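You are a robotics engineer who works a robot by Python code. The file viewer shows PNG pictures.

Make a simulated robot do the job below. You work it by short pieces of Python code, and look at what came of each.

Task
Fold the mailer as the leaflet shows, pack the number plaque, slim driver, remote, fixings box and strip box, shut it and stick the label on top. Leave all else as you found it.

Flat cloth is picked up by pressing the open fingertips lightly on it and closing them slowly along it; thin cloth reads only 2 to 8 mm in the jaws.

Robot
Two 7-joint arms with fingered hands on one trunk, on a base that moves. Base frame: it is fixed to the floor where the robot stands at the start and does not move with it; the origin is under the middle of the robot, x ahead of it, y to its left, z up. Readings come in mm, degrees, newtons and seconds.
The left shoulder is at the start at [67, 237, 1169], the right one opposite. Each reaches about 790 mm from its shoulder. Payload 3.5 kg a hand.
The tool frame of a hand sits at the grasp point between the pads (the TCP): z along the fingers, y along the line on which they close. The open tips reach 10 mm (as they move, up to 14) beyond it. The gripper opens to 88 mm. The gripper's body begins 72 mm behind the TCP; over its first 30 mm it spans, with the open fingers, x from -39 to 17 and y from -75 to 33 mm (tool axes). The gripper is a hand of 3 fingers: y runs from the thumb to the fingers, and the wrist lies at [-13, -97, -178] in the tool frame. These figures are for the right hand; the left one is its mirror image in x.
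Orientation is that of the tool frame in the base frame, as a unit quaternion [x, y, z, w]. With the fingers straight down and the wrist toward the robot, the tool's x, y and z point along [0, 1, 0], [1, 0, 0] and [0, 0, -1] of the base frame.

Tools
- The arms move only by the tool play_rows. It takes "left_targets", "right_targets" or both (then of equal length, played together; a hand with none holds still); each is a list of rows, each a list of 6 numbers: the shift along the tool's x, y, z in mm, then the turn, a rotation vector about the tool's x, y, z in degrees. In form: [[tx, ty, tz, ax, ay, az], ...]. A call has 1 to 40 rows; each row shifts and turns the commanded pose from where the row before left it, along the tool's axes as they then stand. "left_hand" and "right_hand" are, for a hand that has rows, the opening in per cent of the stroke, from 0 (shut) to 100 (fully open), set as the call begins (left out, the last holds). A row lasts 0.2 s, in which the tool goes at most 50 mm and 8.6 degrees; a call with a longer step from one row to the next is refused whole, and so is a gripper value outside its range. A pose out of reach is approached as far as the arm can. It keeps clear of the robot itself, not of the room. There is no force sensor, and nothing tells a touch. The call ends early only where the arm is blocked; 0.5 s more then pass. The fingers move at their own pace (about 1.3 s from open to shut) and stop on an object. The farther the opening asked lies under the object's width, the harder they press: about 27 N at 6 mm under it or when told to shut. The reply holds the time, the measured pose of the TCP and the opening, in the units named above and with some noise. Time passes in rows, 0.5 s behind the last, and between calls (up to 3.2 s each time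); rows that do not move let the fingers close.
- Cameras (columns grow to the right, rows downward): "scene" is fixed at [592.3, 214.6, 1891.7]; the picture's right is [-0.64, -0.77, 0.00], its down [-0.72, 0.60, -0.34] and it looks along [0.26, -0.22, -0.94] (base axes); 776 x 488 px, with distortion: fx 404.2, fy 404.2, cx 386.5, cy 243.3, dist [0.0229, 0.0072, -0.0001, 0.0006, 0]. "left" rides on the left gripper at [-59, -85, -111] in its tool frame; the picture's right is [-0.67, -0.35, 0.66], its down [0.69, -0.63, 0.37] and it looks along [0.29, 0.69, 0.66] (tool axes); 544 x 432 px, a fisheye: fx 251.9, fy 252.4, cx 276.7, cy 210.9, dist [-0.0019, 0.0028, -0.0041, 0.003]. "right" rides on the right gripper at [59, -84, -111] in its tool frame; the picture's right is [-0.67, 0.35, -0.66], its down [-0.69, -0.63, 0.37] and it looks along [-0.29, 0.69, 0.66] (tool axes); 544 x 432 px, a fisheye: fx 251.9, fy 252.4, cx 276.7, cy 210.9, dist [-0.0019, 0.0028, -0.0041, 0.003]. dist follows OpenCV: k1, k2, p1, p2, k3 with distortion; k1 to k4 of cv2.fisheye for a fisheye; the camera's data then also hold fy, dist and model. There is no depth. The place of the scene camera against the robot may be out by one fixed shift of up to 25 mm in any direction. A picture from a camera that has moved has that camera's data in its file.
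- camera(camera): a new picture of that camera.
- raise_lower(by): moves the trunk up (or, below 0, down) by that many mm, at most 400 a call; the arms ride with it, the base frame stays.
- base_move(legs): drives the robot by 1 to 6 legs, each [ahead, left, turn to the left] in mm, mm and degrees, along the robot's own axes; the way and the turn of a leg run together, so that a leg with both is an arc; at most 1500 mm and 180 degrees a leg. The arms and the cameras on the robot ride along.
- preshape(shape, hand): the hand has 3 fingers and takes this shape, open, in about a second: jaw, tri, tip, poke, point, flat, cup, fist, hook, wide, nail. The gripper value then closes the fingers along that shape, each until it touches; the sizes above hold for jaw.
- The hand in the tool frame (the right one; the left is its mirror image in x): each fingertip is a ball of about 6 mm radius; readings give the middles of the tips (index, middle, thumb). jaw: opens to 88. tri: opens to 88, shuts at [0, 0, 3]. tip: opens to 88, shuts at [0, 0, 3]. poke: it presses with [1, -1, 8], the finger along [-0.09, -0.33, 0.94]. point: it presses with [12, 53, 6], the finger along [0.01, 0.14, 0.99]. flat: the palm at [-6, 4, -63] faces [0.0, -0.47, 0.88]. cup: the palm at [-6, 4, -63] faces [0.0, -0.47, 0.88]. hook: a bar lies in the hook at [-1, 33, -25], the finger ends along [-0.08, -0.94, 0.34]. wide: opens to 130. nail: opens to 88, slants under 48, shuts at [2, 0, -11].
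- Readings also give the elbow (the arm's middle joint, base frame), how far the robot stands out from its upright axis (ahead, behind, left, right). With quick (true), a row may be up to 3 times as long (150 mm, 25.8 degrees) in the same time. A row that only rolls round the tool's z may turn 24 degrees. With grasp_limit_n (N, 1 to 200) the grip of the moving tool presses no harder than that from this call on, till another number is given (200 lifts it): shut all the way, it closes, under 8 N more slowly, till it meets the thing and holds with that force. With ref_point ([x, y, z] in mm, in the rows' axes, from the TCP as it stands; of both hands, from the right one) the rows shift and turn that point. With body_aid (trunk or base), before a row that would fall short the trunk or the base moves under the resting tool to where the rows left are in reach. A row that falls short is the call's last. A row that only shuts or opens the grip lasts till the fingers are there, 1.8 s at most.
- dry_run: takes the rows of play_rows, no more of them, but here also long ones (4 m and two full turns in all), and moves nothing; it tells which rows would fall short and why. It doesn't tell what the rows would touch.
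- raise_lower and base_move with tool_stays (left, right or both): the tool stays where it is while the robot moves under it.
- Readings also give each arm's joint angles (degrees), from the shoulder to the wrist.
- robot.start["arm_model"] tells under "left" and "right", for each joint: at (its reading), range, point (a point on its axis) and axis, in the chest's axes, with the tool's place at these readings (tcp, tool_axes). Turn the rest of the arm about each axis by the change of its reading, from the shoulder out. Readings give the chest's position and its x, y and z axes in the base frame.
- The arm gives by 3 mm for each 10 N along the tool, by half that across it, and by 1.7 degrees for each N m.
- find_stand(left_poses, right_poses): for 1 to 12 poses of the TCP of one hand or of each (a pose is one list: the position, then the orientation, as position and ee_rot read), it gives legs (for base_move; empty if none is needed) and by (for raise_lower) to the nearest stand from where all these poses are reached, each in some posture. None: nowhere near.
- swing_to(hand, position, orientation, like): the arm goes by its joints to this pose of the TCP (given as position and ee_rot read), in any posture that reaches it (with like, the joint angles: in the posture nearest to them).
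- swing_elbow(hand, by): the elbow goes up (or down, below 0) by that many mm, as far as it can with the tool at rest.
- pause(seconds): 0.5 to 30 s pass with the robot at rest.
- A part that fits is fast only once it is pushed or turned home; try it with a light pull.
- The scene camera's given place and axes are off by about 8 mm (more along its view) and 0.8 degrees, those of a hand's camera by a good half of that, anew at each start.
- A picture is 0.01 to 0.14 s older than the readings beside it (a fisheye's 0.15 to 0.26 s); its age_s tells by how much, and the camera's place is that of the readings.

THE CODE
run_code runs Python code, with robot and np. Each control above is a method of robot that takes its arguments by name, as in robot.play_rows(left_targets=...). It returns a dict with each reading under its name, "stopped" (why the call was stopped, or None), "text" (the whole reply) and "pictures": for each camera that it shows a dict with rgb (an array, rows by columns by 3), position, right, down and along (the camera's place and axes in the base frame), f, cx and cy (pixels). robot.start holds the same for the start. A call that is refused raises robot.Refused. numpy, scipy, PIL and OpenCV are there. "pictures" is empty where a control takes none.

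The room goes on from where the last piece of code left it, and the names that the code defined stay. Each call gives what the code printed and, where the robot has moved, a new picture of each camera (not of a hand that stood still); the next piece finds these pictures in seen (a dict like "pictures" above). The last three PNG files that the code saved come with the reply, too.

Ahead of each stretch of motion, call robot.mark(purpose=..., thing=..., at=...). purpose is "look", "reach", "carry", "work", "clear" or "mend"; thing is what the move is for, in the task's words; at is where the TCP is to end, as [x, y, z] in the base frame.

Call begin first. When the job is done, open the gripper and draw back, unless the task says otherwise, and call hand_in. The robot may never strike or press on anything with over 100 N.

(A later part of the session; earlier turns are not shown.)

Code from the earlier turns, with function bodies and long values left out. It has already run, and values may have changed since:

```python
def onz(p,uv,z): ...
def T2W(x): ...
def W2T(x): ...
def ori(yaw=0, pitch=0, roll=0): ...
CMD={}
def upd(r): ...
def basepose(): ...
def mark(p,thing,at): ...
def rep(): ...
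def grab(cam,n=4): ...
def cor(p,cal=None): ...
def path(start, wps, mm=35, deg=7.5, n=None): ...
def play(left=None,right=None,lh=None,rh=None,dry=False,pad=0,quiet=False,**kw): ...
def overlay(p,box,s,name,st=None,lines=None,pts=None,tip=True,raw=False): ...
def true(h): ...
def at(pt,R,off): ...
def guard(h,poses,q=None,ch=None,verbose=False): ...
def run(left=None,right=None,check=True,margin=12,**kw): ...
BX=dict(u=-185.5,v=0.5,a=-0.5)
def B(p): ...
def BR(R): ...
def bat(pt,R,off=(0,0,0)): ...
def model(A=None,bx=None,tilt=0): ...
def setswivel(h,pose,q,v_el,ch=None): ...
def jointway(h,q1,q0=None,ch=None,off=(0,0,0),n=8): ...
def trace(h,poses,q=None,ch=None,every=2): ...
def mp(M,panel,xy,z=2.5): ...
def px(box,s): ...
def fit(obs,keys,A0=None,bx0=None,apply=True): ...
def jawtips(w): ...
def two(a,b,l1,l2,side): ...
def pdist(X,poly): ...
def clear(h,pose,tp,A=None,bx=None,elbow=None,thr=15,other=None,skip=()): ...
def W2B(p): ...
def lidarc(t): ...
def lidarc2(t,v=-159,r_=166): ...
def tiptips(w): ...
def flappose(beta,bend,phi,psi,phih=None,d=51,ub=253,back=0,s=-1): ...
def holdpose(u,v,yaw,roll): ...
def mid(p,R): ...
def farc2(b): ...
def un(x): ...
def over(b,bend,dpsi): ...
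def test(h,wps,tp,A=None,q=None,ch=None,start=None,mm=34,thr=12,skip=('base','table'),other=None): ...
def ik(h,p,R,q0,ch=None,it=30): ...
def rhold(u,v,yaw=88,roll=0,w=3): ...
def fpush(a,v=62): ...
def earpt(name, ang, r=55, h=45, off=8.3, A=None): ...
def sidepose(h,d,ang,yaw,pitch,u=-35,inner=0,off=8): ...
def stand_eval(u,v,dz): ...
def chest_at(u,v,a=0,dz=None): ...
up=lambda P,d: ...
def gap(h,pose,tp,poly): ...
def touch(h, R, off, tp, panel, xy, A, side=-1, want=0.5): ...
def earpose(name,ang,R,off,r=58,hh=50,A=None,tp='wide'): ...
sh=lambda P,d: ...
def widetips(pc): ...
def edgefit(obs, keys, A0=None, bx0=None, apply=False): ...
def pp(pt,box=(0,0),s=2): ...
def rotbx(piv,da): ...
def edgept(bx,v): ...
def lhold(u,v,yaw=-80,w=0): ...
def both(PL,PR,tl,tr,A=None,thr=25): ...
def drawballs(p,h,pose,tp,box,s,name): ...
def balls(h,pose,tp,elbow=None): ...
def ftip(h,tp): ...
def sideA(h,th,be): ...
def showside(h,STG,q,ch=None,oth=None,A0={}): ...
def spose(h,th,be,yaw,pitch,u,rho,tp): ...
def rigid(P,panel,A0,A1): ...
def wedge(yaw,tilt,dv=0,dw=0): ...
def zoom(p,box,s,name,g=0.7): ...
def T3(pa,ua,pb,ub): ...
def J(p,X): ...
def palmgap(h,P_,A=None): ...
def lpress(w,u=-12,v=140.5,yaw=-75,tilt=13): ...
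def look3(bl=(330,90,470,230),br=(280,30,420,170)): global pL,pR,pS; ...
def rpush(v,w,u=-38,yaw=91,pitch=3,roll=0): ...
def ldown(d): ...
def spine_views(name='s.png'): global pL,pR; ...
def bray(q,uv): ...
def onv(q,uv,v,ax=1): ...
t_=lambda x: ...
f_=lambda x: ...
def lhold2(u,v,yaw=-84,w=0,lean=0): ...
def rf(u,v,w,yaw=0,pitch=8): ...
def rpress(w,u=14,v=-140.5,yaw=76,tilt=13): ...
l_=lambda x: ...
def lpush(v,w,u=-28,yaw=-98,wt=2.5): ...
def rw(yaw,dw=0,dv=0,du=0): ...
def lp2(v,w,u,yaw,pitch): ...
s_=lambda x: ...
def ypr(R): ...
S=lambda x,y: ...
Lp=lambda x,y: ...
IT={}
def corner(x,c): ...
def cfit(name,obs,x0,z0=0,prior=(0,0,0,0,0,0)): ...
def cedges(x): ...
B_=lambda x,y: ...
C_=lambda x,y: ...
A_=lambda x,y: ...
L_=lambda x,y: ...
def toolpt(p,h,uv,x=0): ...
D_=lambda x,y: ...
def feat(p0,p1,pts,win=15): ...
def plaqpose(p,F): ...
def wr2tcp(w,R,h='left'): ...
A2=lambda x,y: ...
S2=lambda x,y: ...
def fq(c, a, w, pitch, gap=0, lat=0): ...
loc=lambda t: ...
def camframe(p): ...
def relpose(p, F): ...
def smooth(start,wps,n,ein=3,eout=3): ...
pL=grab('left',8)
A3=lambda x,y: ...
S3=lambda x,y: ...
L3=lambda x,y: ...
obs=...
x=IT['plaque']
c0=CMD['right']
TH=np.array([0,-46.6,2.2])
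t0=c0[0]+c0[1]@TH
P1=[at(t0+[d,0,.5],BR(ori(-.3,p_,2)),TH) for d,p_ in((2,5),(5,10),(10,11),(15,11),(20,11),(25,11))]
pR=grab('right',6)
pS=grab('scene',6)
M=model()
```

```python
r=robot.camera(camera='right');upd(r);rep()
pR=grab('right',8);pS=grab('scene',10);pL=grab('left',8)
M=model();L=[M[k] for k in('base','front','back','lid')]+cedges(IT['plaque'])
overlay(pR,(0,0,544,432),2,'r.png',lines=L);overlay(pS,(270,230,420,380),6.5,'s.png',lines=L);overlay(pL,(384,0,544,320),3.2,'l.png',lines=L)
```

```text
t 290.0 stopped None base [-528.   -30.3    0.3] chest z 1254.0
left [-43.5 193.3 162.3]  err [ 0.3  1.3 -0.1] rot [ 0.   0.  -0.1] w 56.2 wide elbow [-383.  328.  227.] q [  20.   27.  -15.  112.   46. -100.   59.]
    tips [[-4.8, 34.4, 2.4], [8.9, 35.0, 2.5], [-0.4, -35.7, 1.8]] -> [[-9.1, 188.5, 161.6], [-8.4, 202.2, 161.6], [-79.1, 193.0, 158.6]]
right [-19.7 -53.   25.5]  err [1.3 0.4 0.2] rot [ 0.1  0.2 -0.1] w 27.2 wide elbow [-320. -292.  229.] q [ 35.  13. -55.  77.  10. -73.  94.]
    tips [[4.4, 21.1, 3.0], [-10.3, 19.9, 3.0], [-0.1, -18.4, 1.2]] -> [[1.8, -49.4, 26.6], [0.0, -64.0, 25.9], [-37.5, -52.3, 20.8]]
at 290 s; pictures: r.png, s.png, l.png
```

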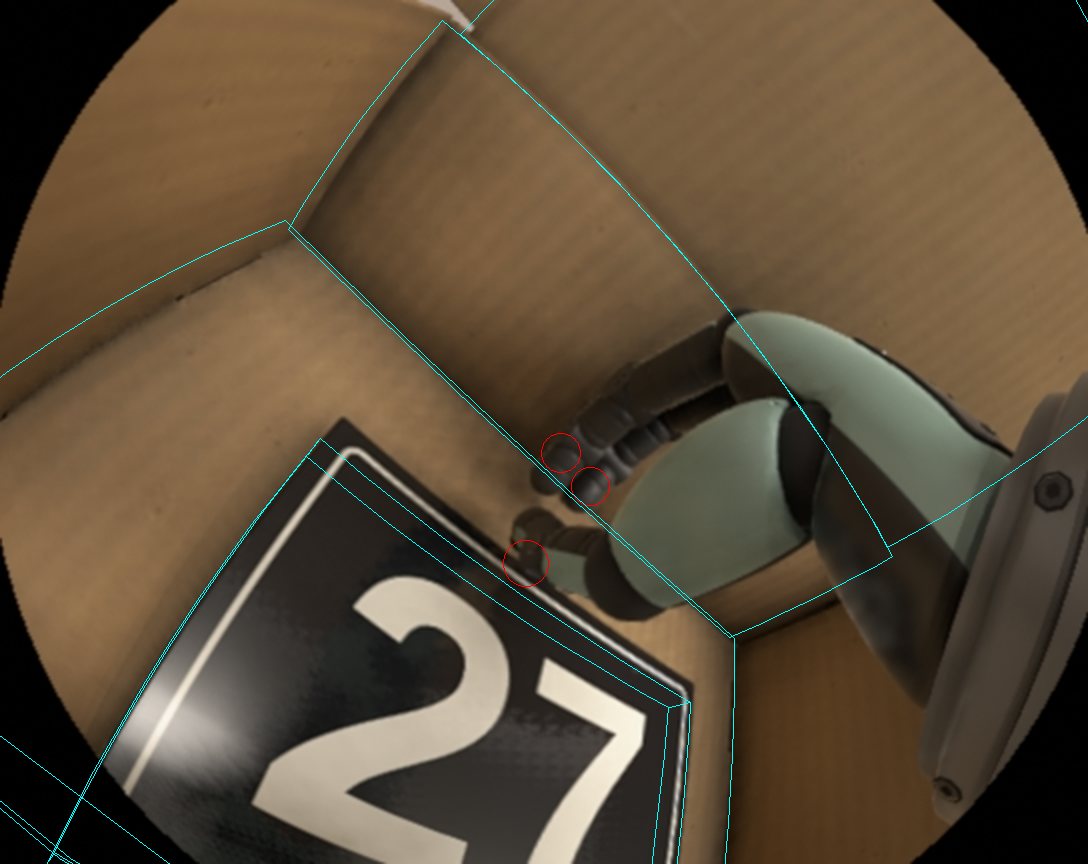

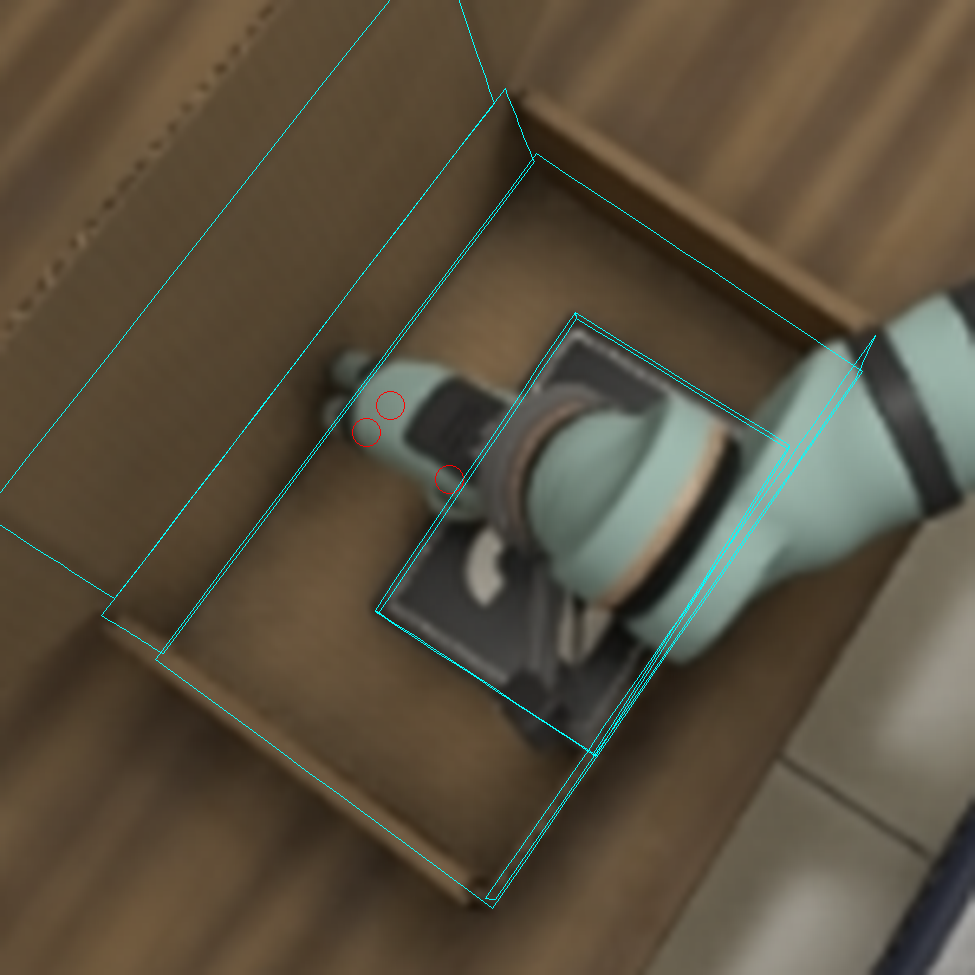

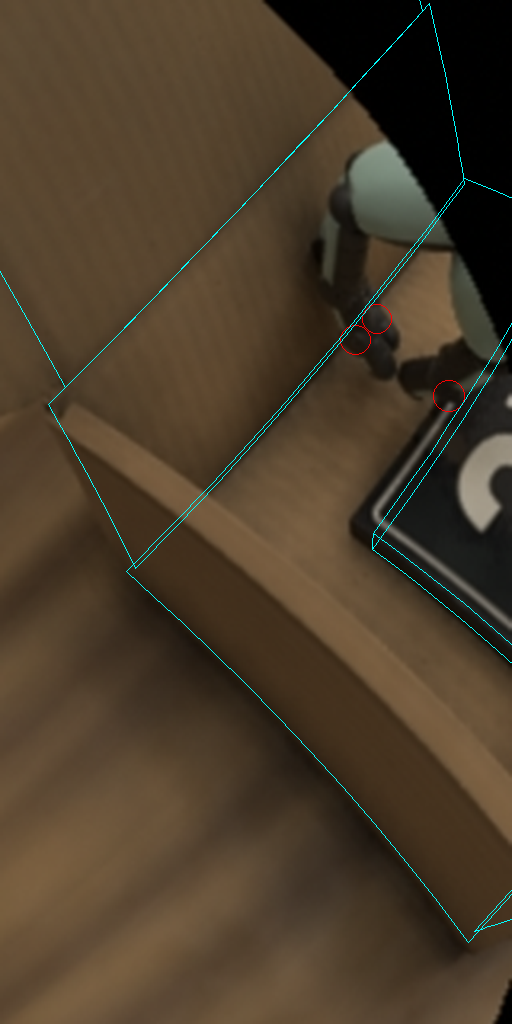

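```python
TH=np.array([0,-45.5,1.8]);Rq=BR(ori(0,4,0))
tq=lambda u,w:at(B([u,-10,w]),Rq,TH)
P1=path(CMD['right'],[sh(CMD['right'],[-6,0,13])+(14,),tq(-55,32)+(18,),tq(-70,28)+(14,),tq(-71,19)+(9,)])
P2=[tq(-71,14),tq(-69,12)]+[tq(u,12) for u in np.linspace(-62,-22,6)]
for p_ in P1+P2: print(W2B(p_[0]).round(),clear('right',p_ if p_[0][2]>20 else (np.r_[p_[0][:2],22],p_[1]),widetips(60),thr=10,skip=('base','table')))
guard('right',P1+P2)
```

```text
[38.  6. 38.] {'index/back': -2, 'middle/back': -4, 'index/lid': 4, 'middle/lid': -3}
[22.  0. 38.] {}
[ 5. -5. 37.] {}
[-12. -10.  36.] {}
[-25. -10.  33.] {}
[-26. -10.  24.] {'thumb/front': 9}
[-26. -10.  19.] {'thumb/front': 8}
[-24. -10.  17.] {}
[-17. -10.  17.] {}
[ -9. -10.  17.] {}
[ -1. -10.  17.] {}
[  7. -10.  17.] {}
[ 15. -10.  17.] {}
[ 23. -10.  17.] {'middle/back': 4}
right clear {'block': 109, 'wall': 440, 'table': 186, 'lim': 36} e 0.001 end q [ 34.  14. -53.  79.  18. -78.  89.] elbow [-326. -302.  230.] wrist [-152.  -77.  188.]
at 290 s; pictures: none, as the robot has not moved
```

```python
mark('mend','number plaque',P2[-1][0])
r=run(right=P1[:1],quiet=True)
r=run(right=P1[1:5]+[P1[4],P1[5]]+P2,rh=60)
pS=grab('scene',6);overlay(pS,(270,230,420,380),6.5,'s.png',lines=L)
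```

```text
right clear {'block': 143, 'wall': 440, 'table': 186, 'lim': 36} e 0.001 end q [ 35.  13. -54.  80.  11. -76.  93.] elbow [-323. -298.  231.] wrist [-156.  -67.  193.]
dry 1 rows ok
right clear {'block': 109, 'wall': 442, 'table': 186, 'lim': 36} e 0.001 end q [ 34.  14. -53.  79.  18. -78.  89.] elbow [-326. -301.  230.] wrist [-152.  -77.  188.]
dry 14 rows ok
t 294.7 stopped None base [-528.1  -30.3    0.3] chest z 1254.2
left [-44.4 193.5 162.3]  err [-0.6  1.5 -0.1] rot [ 0.   0.  -0.1] w 56.2 wide elbow [-381.  333.  226.] q [ 20.  27. -15. 112.  46. -99.  59.]
    tips [[-4.8, 34.4, 2.4], [8.9, 35.0, 2.5], [-0.4, -35.7, 1.8]] -> [[-10.0, 188.6, 161.6], [-9.3, 202.3, 161.6], [-80.0, 193.2, 158.6]]
right [-43.9 -68.3  22.2]  err [-1.7  0.   5.2] rot [0.4 1.5 0.2] w 77.2 wide elbow [-323. -304.  230.] q [ 34.  14. -52.  80.  21. -80.  88.]
    tips [[4.9, 45.0, 3.4], [-10.3, 44.0, 3.1], [-0.2, -45.7, 1.7]] -> [[1.3, -64.9, 20.8], [-0.2, -80.1, 20.9], [-89.5, -67.0, 18.5]]
at 295 s; pictures: scene, right, s.png
```

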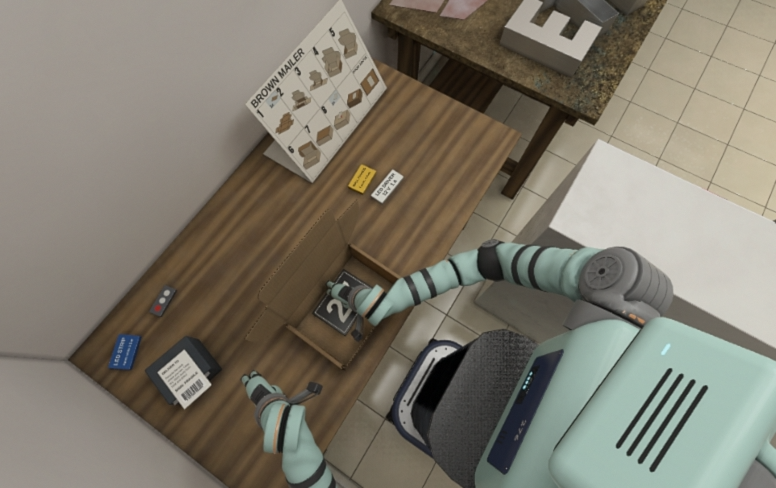

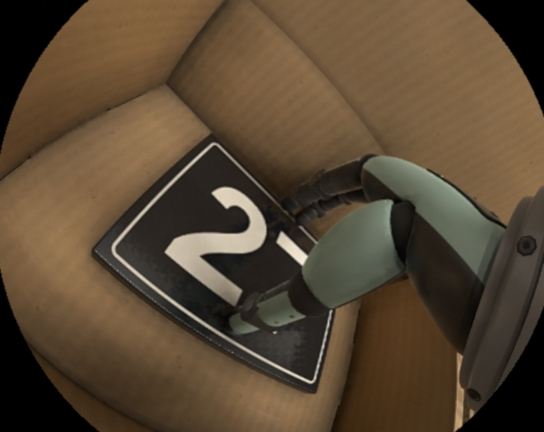

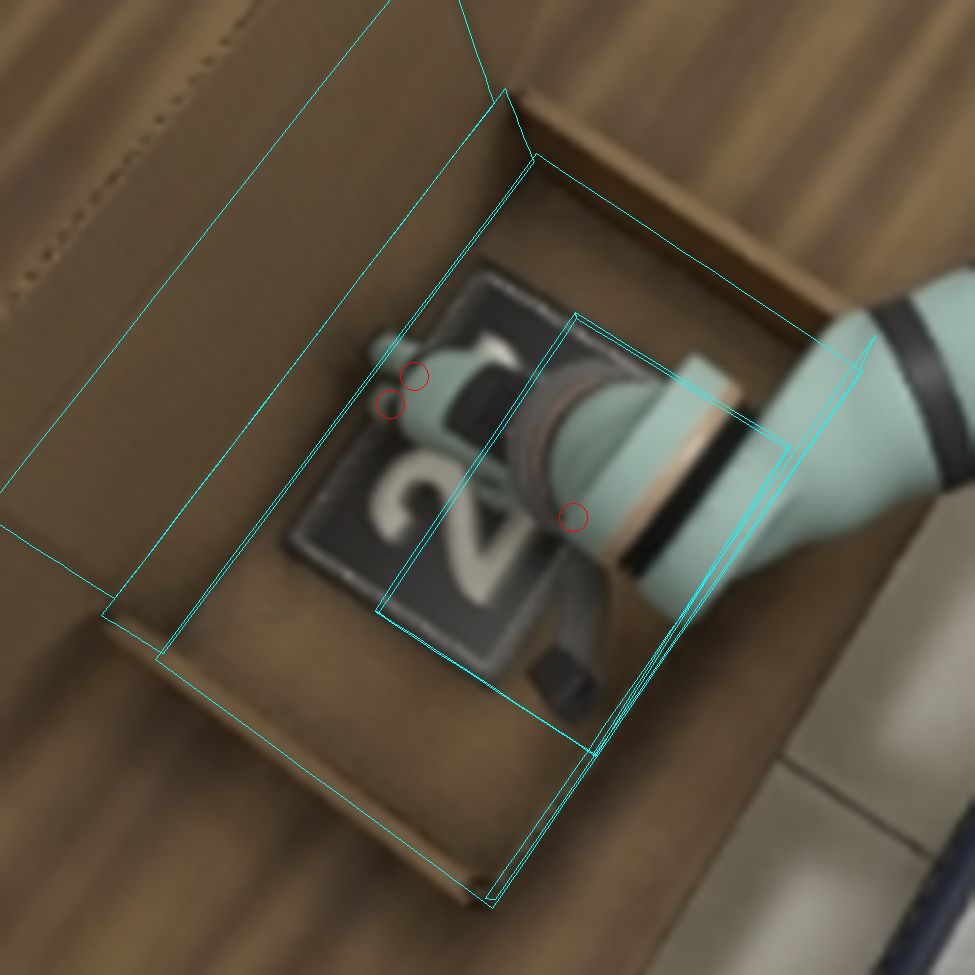

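```python
x=IT['driver'];gd=(np.array([x[0],x[1]+1,11.0]),ori(x[2],0))
c0=CMD['right']
ws=[sh(c0,[-5,0,30]),sh(c0,[-20,-8,85]),(np.array([-70,-130,122.]),ori(-2,2)),(np.array([-62,-240,120.]),ori(-3,1)),(np.array([-25,-350,95.]),gd[1]),(gd[0]+[-5,5,52],gd[1]),up(gd,25),gd]
PR=smooth(c0,ws,20,2,3)
for p_ in PR[:15]: print(p_[0].round(),clear('right',p_,widetips(60),thr=20,skip=('base','table')))
guard('right',PR);play(right=PR,dry=True)
```

```text
max step 35 mm 1.1 deg
[-44. -68.  27.] {'index/back': 13, 'middle/back': 6, 'middle/lid': 17}
[-47. -68.  47.] {'index/back': 17, 'middle/back': 11, 'index/lid': 18, 'middle/lid': 11}
[-55. -71.  79.] {'middle/lid': 19}
[-63. -77. 104.] {}
[ -68. -103.  117.] {}
[ -70. -136.  122.] {}
[ -69. -166.  122.] {}
[ -67. -197.  121.] {}
[ -64. -227.  120.] {}
[ -59. -257.  119.] {'middle/lr': 18}
[ -52. -286.  114.] {}
[ -42. -315.  106.] {}
[ -29. -341.   98.] {}
[ -14. -366.   90.] {}
[  10. -391.   83.] {}
right clear {'block': 48, 'wall': 450, 'table': 189, 'lim': 34} e 0.001 end q [ 37.  39. -33.  48.  57. -41.  22.] elbow [-317. -424.  294.] wrist [ -50. -433.  189.]
dry 20 rows ok
at 295 s; pictures: scene
```

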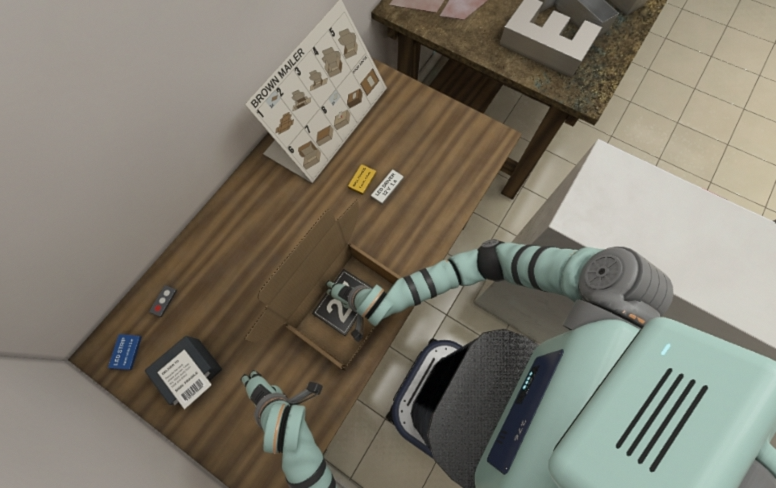

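```python
mark('reach','slim driver',gd[0])
r=run(right=PR,rh=46)
pR=grab('right',6);pS=grab('scene',8)
overlay(pR,(130,90,400,400),3,'r.png',lines=cedges(IT['driver'])+cedges(IT['fix']));zoom(pS,(270,230,420,380),6.5,'s.png');print(true('right')[0])
```

```text
right clear {'block': 48, 'wall': 450, 'table': 189, 'lim': 34} e 0.001 end q [ 37.  39. -33.  48.  57. -41.  22.] elbow [-317. -424.  294.] wrist [ -50. -433.  189.]
dry 20 rows ok
t 299.7 stopped None base [-528.1  -30.3    0.3] chest z 1253.9
left [-43.3 193.4 162.7]  err [0.5 1.4 0.3] rot [ 0.   0.2 -0.1] w 56.2 wide elbow [-382.  334.  226.] q [  20.   27.  -15.  112.   46. -100.   59.]
    tips [[-4.8, 34.4, 2.4], [8.9, 35.0, 2.5], [-0.4, -35.7, 1.8]] -> [[-8.8, 188.5, 161.9], [-8.2, 202.2, 161.9], [-78.9, 193.0, 159.1]]
right [  48.  -428.    10.2]  err [ 0.5 -1.5 -0.8] rot [-0.2  0.  -0.1] w 63.3 wide elbow [-322. -435.  292.] q [ 35.  40. -31.  51.  55. -42.  24.]
    tips [[5.6, 35.5, 3.4], [-9.9, 35.7, 2.9], [0.4, -37.1, 2.7]] -> [[83.8, -424.8, 6.7], [83.0, -440.3, 7.3], [11.1, -425.2, 7.5]]
[  48.19256687 -427.38250529   10.60435472]
at 300 s; pictures: scene, right, r.png, s.png
```

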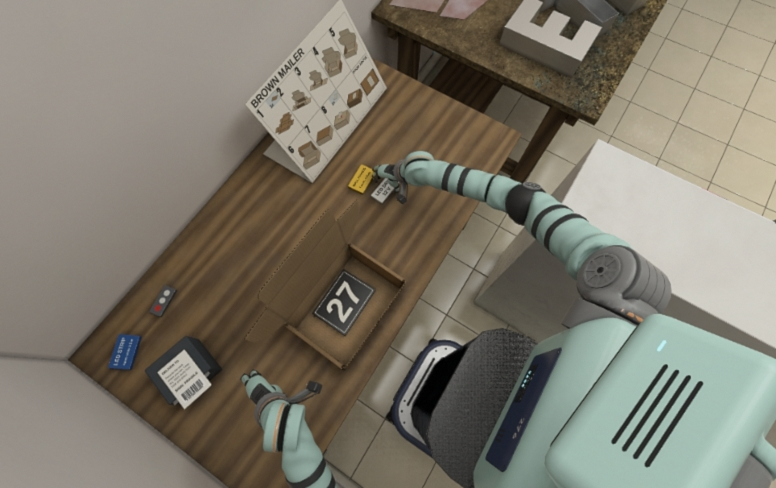

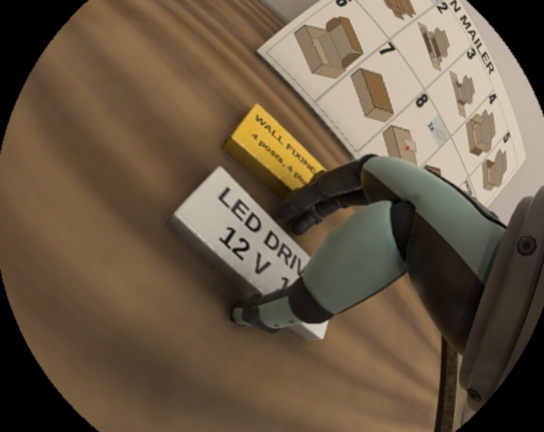

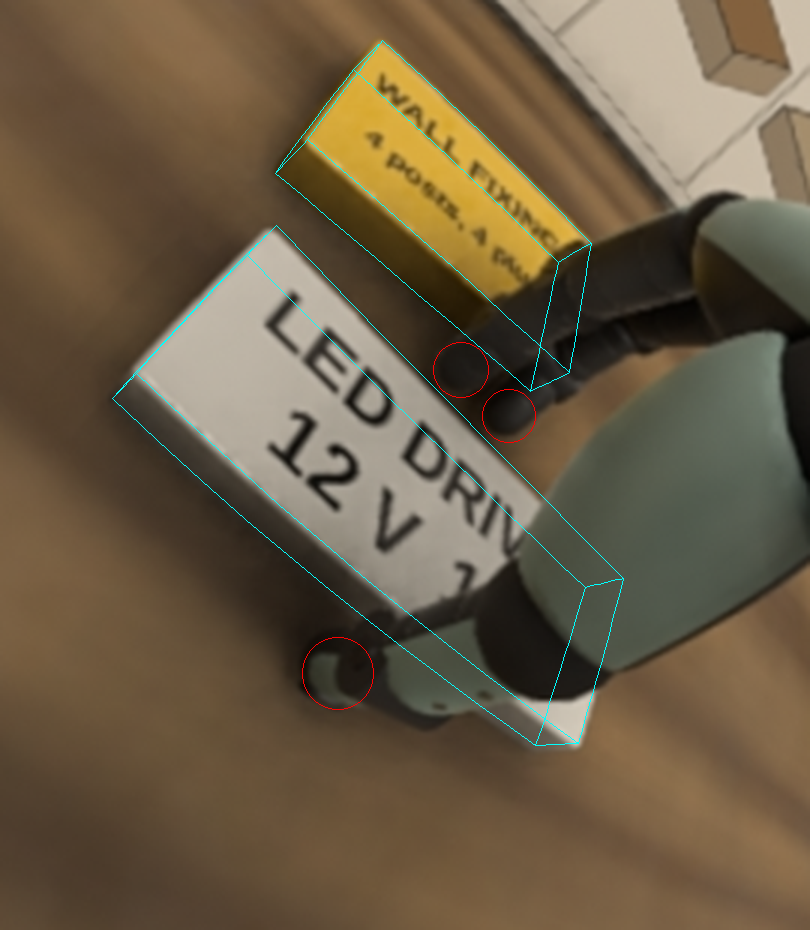

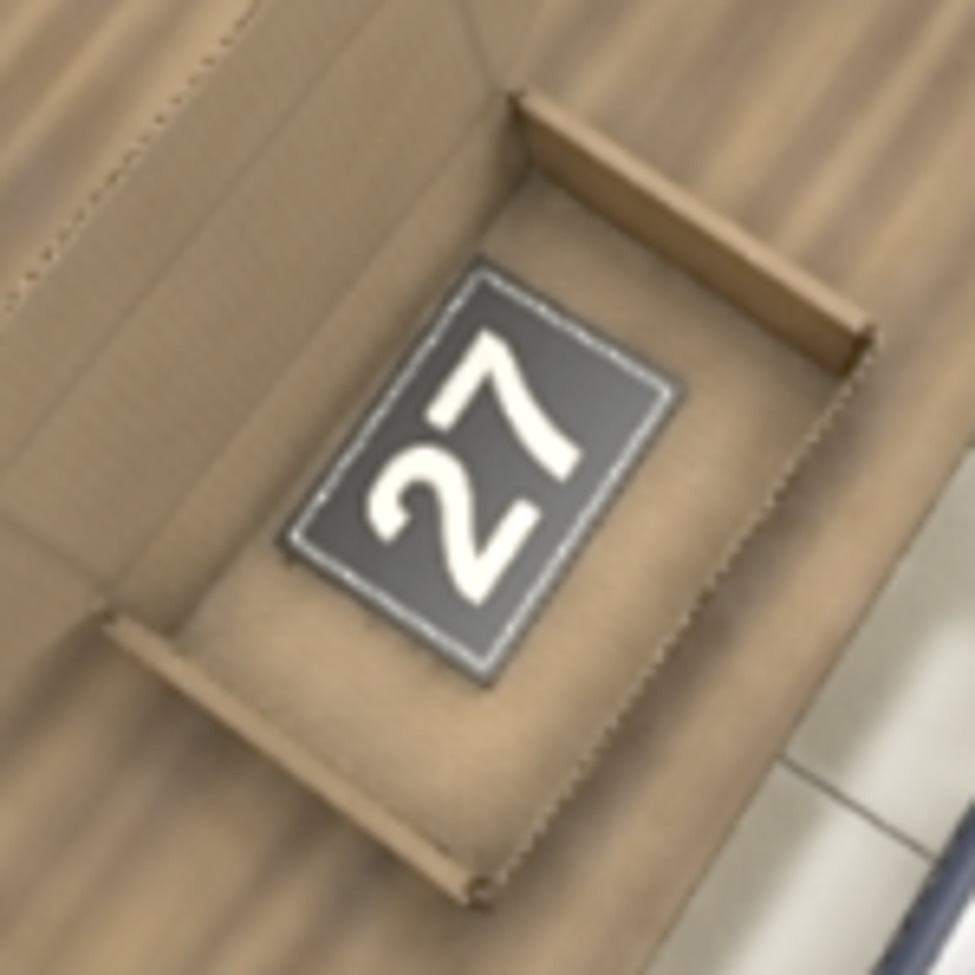

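```python
r=play(right=[up(gd,1)]*4,rh=0,grasp_limit_n=16)
cfit('plaque',[(pS,(1,1,1),S3(277,541)),(pS,(1,-1,1),S3(479,254)),(pS,(-1,-1,1),S3(686,387)),(pS,(-1,1,1),S3(490,686))],[-45,-66,-2,107,148,10],z0=3,prior=(0,0,0,0,0,3))
fit([(pS,'front',(-174,-129.5),S3(877,340)),(pS,'front',(-174,129.5),S3(485,905)),(pS,'back',(174.5,129.5),S3(100,617)),(pS,'back',(174.5,-129.5),S3(510,92))],['u','v','a'],apply=False)
x=IT['plaque'];print([W2B(corner(x,c_)).round(1) for c_ in((1,1,0),(-1,1,0),(-1,-1,0),(1,-1,0))])
pR0=grab('right',3);zoom(pR0,(130,90,400,400),3,'r.png')
```

```text
t 300.7 stopped None base [-528.1  -30.2    0.3] chest z 1254.8
left [-43.  193.3 162.6]  err [0.8 1.3 0.2] rot [ 0.   0.2 -0.1] w 56.2 wide elbow [-384.  332.  225.] q [  20.   27.  -15.  112.   46. -100.   59.]
    tips [[-4.8, 34.4, 2.4], [8.9, 35.0, 2.5], [-0.4, -35.7, 1.8]] -> [[-8.6, 188.4, 161.8], [-7.9, 202.1, 161.8], [-78.6, 192.9, 159.0]]
right [  48.3 -427.9   10.4]  err [ 0.7 -1.3 -1.6] rot [-0.1  0.2 -0.1] w 36.8 wide elbow [-319. -429.  293.] q [ 35.  40. -31.  52.  55. -43.  24.]
    tips [[5.1, 24.6, 3.2], [-9.9, 25.5, 2.5], [0.0, -24.0, 1.8]] -> [[73.2, -424.5, 7.1], [73.1, -439.5, 7.8], [24.3, -426.3, 8.6]]
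plaque u,v,a,du,dv,h [-44.2 -66.3  -0.3 107.6 146.8  10. ] res [-0.1  0.1 -0.1  0.1  0.2  0.  -0.1 -0.2]
{'u': -66.4, 'v': -56.4, 'a': -2.4} res [ 0.1  0.2 -0.2 -0.2  0.3  0.  -0.3  0.1]
[array([72.6, 67.1,  3. ]), array([-34.9,  63.6,   3. ]), array([-30.3, -83.1,   3. ]), array([ 77.3, -79.7,   3. ])]
at 301 s; pictures: scene, right, r.png
```

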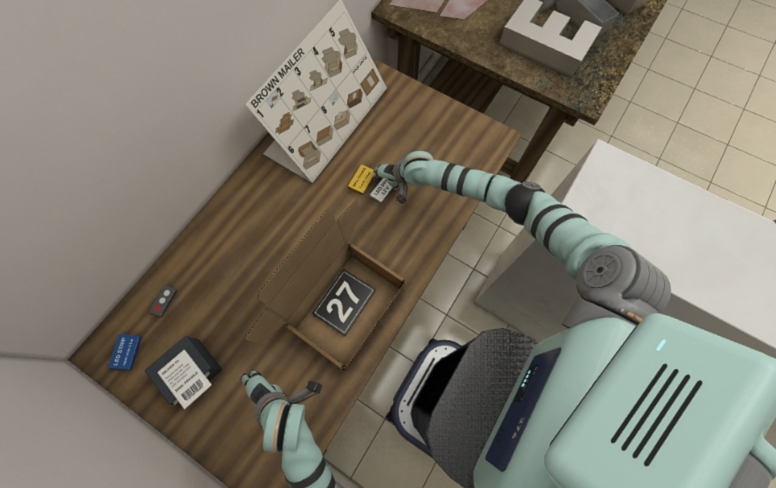

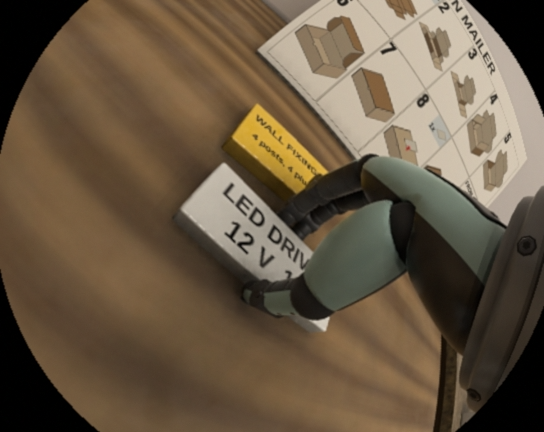

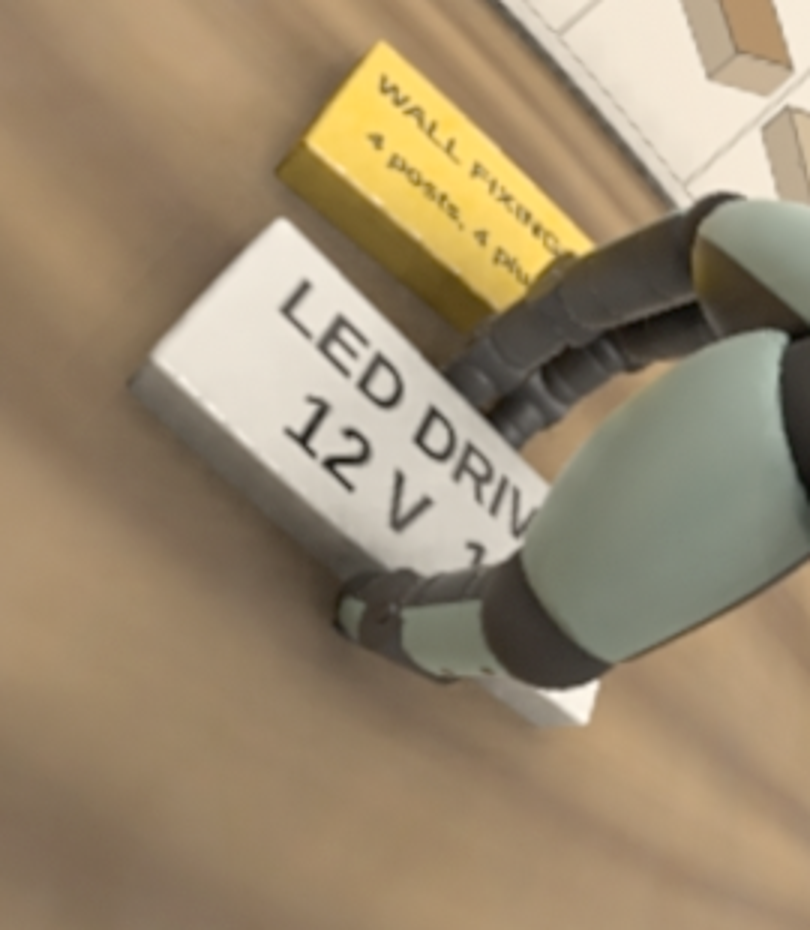

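```python
BX.update(u=-65.5,v=-57,a=-2.2)
c0=CMD['right'];pe=bat([10,-47,23.2],ori(0,0))
ws=[up(c0,22),(c0[0]+[-25,20,62],c0[1]),(np.array([-45,-335,112.]),c0[1]),(np.array([-66,-240,122.]),pe[1]),(np.array([-62,-135,120.]),pe[1]),(pe[0]+[0,-3,72],pe[1]),up(pe,35),pe]
PR=smooth(c0,ws,21,2,4)
for p_ in PR: print(p_[0].round(),clear('right',p_,widetips(30),thr=20,skip=('base','table')),end='; ')
mark('carry','slim driver',pe[0])
r=run(right=PR)
pR=grab('right',4);pS=grab('scene',4);zoom(pR,(0,0,544,432),2,'r.png');print(true('right')[0])
```

```text
max step 30 mm 0.4 deg
[  48. -427.   22.] {}; [  47. -426.   39.] {}; [  34. -416.   62.] {}; [  18. -402.   78.] {}; [  -2. -386.   91.] {}; [ -22. -368.  101.] {}; [ -39. -347.  109.] {}; [ -49. -325.  114.] {}; [ -57. -299.  118.] {}; [ -63. -271.  121.] {}; [ -66. -244.  122.] {}; [ -66. -216.  122.] {}; [ -65. -187.  122.] {}; [ -64. -159.  121.] {}; [ -62. -135.  120.] {}; [ -58. -111.  104.] {}; [ -57. -105.   79.] {}; [ -57. -104.   56.] {}; [ -57. -104.   40.] {}; [ -57. -104.   29.] {}; [ -57. -104.   23.] {}; right clear {'block': 49, 'wall': 486, 'table': 191, 'lim': 33} e 0.001 end q [ 31.  19. -50.  86.  25. -82.  85.] elbow [-338. -333.  228.] wrist [-155. -113.  201.]
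dry 21 rows ok
t 305.3 stopped None base [-528.1  -30.3    0.3] chest z 1254.2
left [-43.5 193.8 162.6]  err [0.3 1.8 0.2] rot [ 0.   0.2 -0.1] w 56.2 wide elbow [-383.  332.  226.] q [  20.   27.  -15.  112.   46. -100.   59.]
    tips [[-4.8, 34.4, 2.4], [8.9, 35.0, 2.5], [-0.4, -35.7, 1.8]] -> [[-9.0, 189.0, 161.8], [-8.4, 202.7, 161.8], [-79.0, 193.5, 159.0]]
right [ -58.1 -104.    24.6]  err [-0.8  0.4  1.4] rot [-0.3 -0.   0.1] w 35.8 wide elbow [-338. -336.  227.] q [ 30.  19. -50.  87.  26. -83.  85.]
    tips [[4.9, 23.9, 3.6], [-8.1, 25.6, 3.1], [0.5, -24.6, 2.3]] -> [[-34.0, -100.0, 21.0], [-32.8, -113.0, 21.5], [-82.6, -102.6, 22.2]]
[ -57.80479423 -104.68217017   23.09721326]
at 305 s; pictures: scene, right, r.png
```

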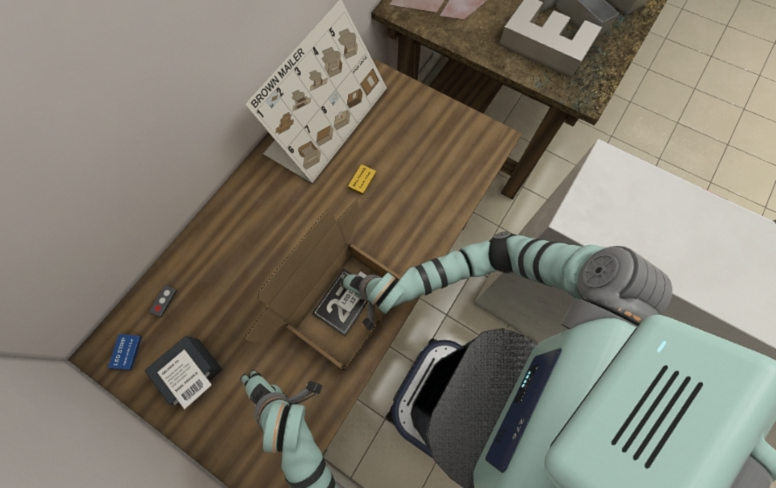

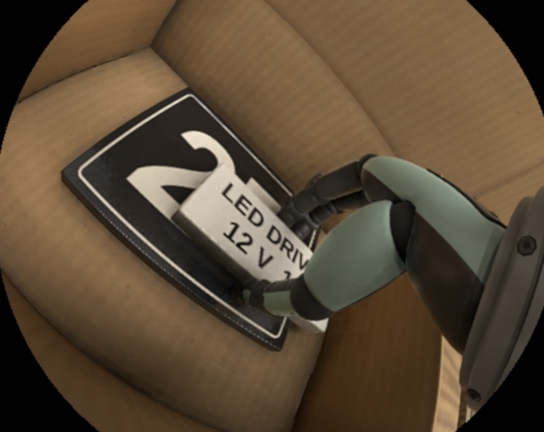

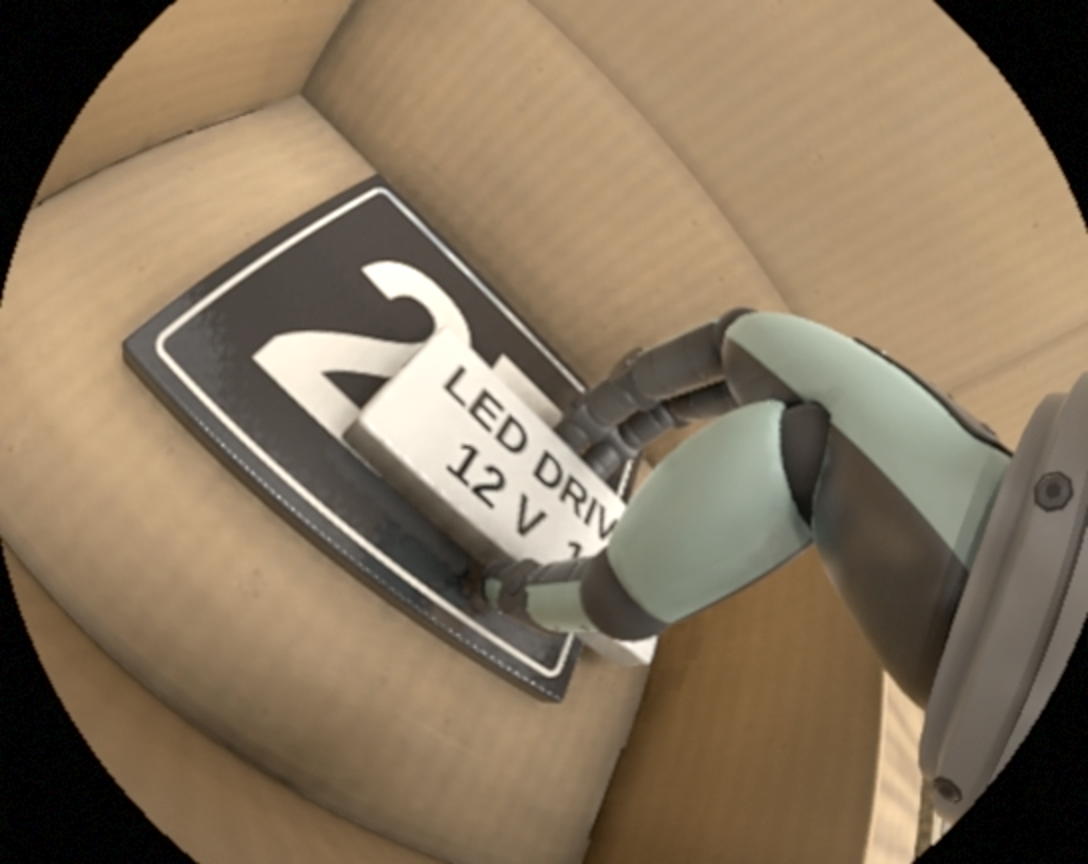

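```python
pS=grab('scene',12);pL=grab('left',10)
zoom(pS,(100,275,230,415),8,'s.png');zoom(pL,(190,105,310,265),7,'l.png',g=.6)
```

```text
at 305 s; pictures: s.png, l.png
```

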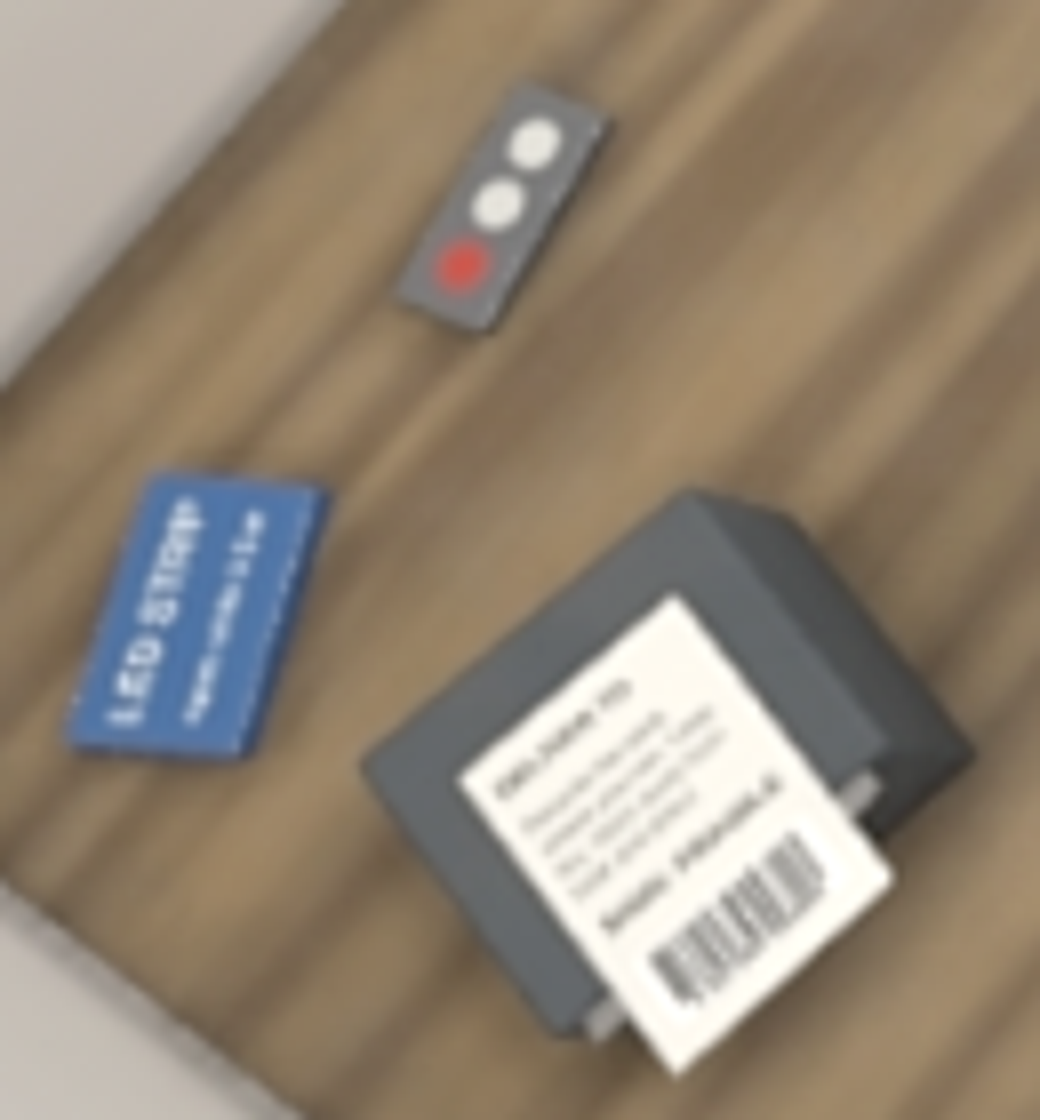

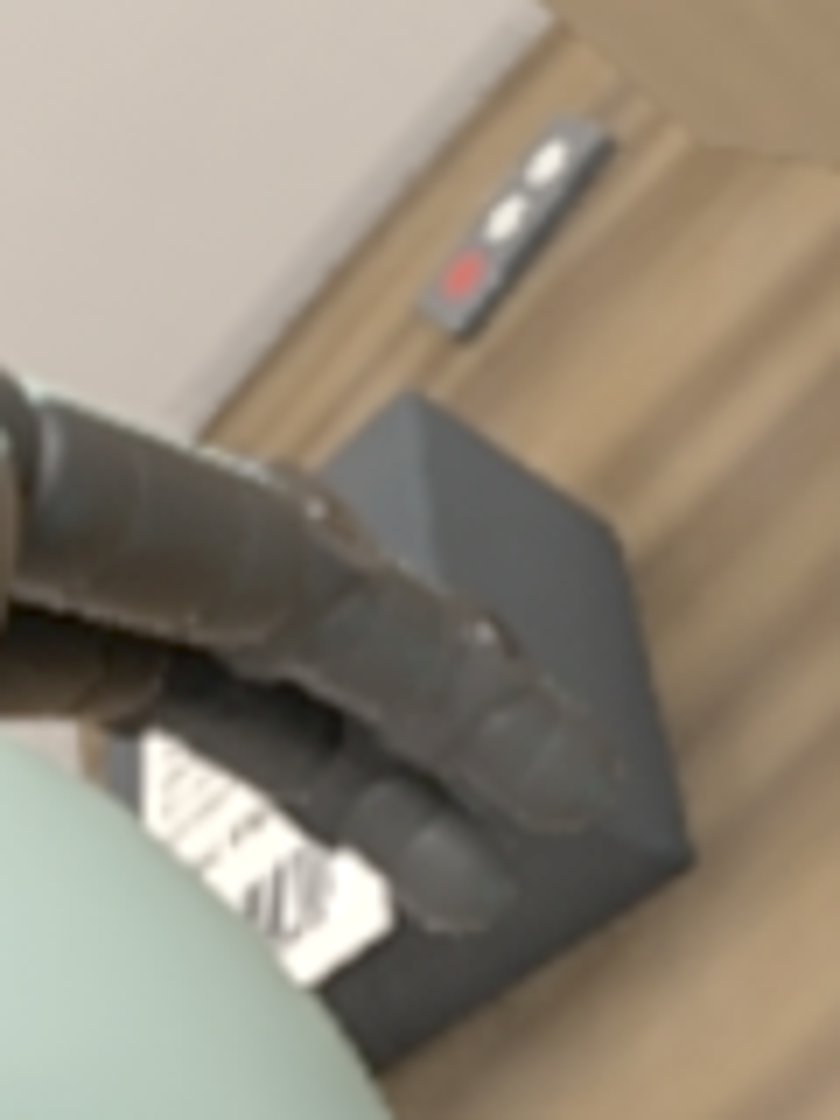

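```python
S4=lambda x,y:pp((x,y),(100,275),8);L4=lambda x,y:pp((x,y),(190,105),7)
cfit('remote',[(pS,(1,-1,1),S4(526,77)),(pS,(-1,-1,1),S4(607,121)),(pS,(-1,1,1),S4(479,333)),(pS,(1,1,1),S4(393,293)),(pL,(1,1,1),L4(414,309)),(pL,(-1,1,1),L4(455,333)),(pL,(-1,1,0),L4(468,342)),(pL,(-1,-1,1),L4(606,134)),(pL,(-1,-1,0),L4(618,146)),(pL,(1,-1,1),L4(560,113))],[377,200,8,35,80,8])
cfit('strip',[(pS,(1,-1,1),S4(152,468)),(pS,(-1,-1,1),S4(320,485)),(pS,(-1,1,1),S4(236,755)),(pS,(1,1,1),S4(64,742)),(pS,(-1,1,0),S4(252,757)),(pS,(-1,-1,0),S4(335,488))],[362,345,25,55,82,12],prior=(0,0,0,0,0,.2))
cfit('disp',[(pS,(1,-1,1),S4(692,486)),(pS,(1,-1,0),S4(792,516)),(pS,(-1,-1,0),S4(976,752)),(pS,(-1,-1,1),S4(886,746)),(pS,(-1,1,1),S4(560,1038)),(pS,(1,1,1),S4(358,767)),(pL,(1,-1,1),L4(415,390)),(pL,(1,-1,0),L4(620,532)),(pL,(-1,-1,0),L4(695,860))],[185,290,-13,105,125,80])
hz=IT['disp'][5]
X=np.array([W2T(x_) for x_ in onz(cor(pS),[S4(675,592),S4(896,878),S4(677,1078),S4(457,780)],T2W([0,0,hz])[2])]).reshape(-1,3);print('label',X.round(1).tolist(),np.linalg.norm(X-np.roll(X,1,0),axis=1).round(1))
print('walls',np.array([W2T(x_) for x_ in onz(cor(pS),[S4(345,0),S4(0,390),S4(0,880),S4(305,1120),pp((137,718)),pp((455,970))],T2W([0,0,0])[2])]).reshape(-1,3).round())
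```

```text
remote u,v,a,du,dv,h [377.4 197.5  10.1  33.4  78.7   6.9] res [-0.5  0.9 -0.2 -0.1 -0.4 -0.  -0.3  0.3  0.6 -0.6 -0.1  0.1  0.3  0.4  0.1 -0.2  0.5 -0.1  0.4  0.1]
strip u,v,a,du,dv,h [366.2 347.7  26.9  55.2  85.6  10. ] res [ 0.   0.1 -0.2 -0.1 -0.1  0.1 -0.  -0.2  0.2  0.   0.1 -0. ]
disp u,v,a,du,dv,h [190.7 293.8 -13.6 105.2 116.9  70.6] res [-0.4  0.7 -0.3  0.1  0.2  0.3  0.1 -0.1 -0.5 -0.2  0.3  0.   0.2 -0.1  0.  -0.2  0.3  0. ]
label [[210.8, 249.6, 70.6], [98.1, 276.9, 70.6], [115.6, 352.8, 70.6], [228.5, 325.6, 70.6]] [ 78.  115.9  77.9 116.1]
walls [[478. 172.   0.]
 [478. 332.   0.]
 [363. 442.   0.]
 [231. 443.   0.]
 [478. 439.   0.]
 [-57. 442.   0.]]
at 305 s; pictures: none, as the robot has not moved
```

```python
b=basepose();Ls=[]
for w in(-700,-500,-300,-100,0,100,200,300,400):
    Ls.append([(b[0]+d,b[1],w) for d in(0,100,200,300)])
for d in(100,150,200,250,300): Ls.append([(b[0]+d,b[1],-779),(b[0]+d,b[1],450)])
overlay(pS,(380,260,680,488),4,'s.png',lines=Ls,tip=False);zoom(pS,(380,260,680,488),4,'s2.png',g=.45)
```

```text
at 305 s; pictures: s.png, s2.png
```

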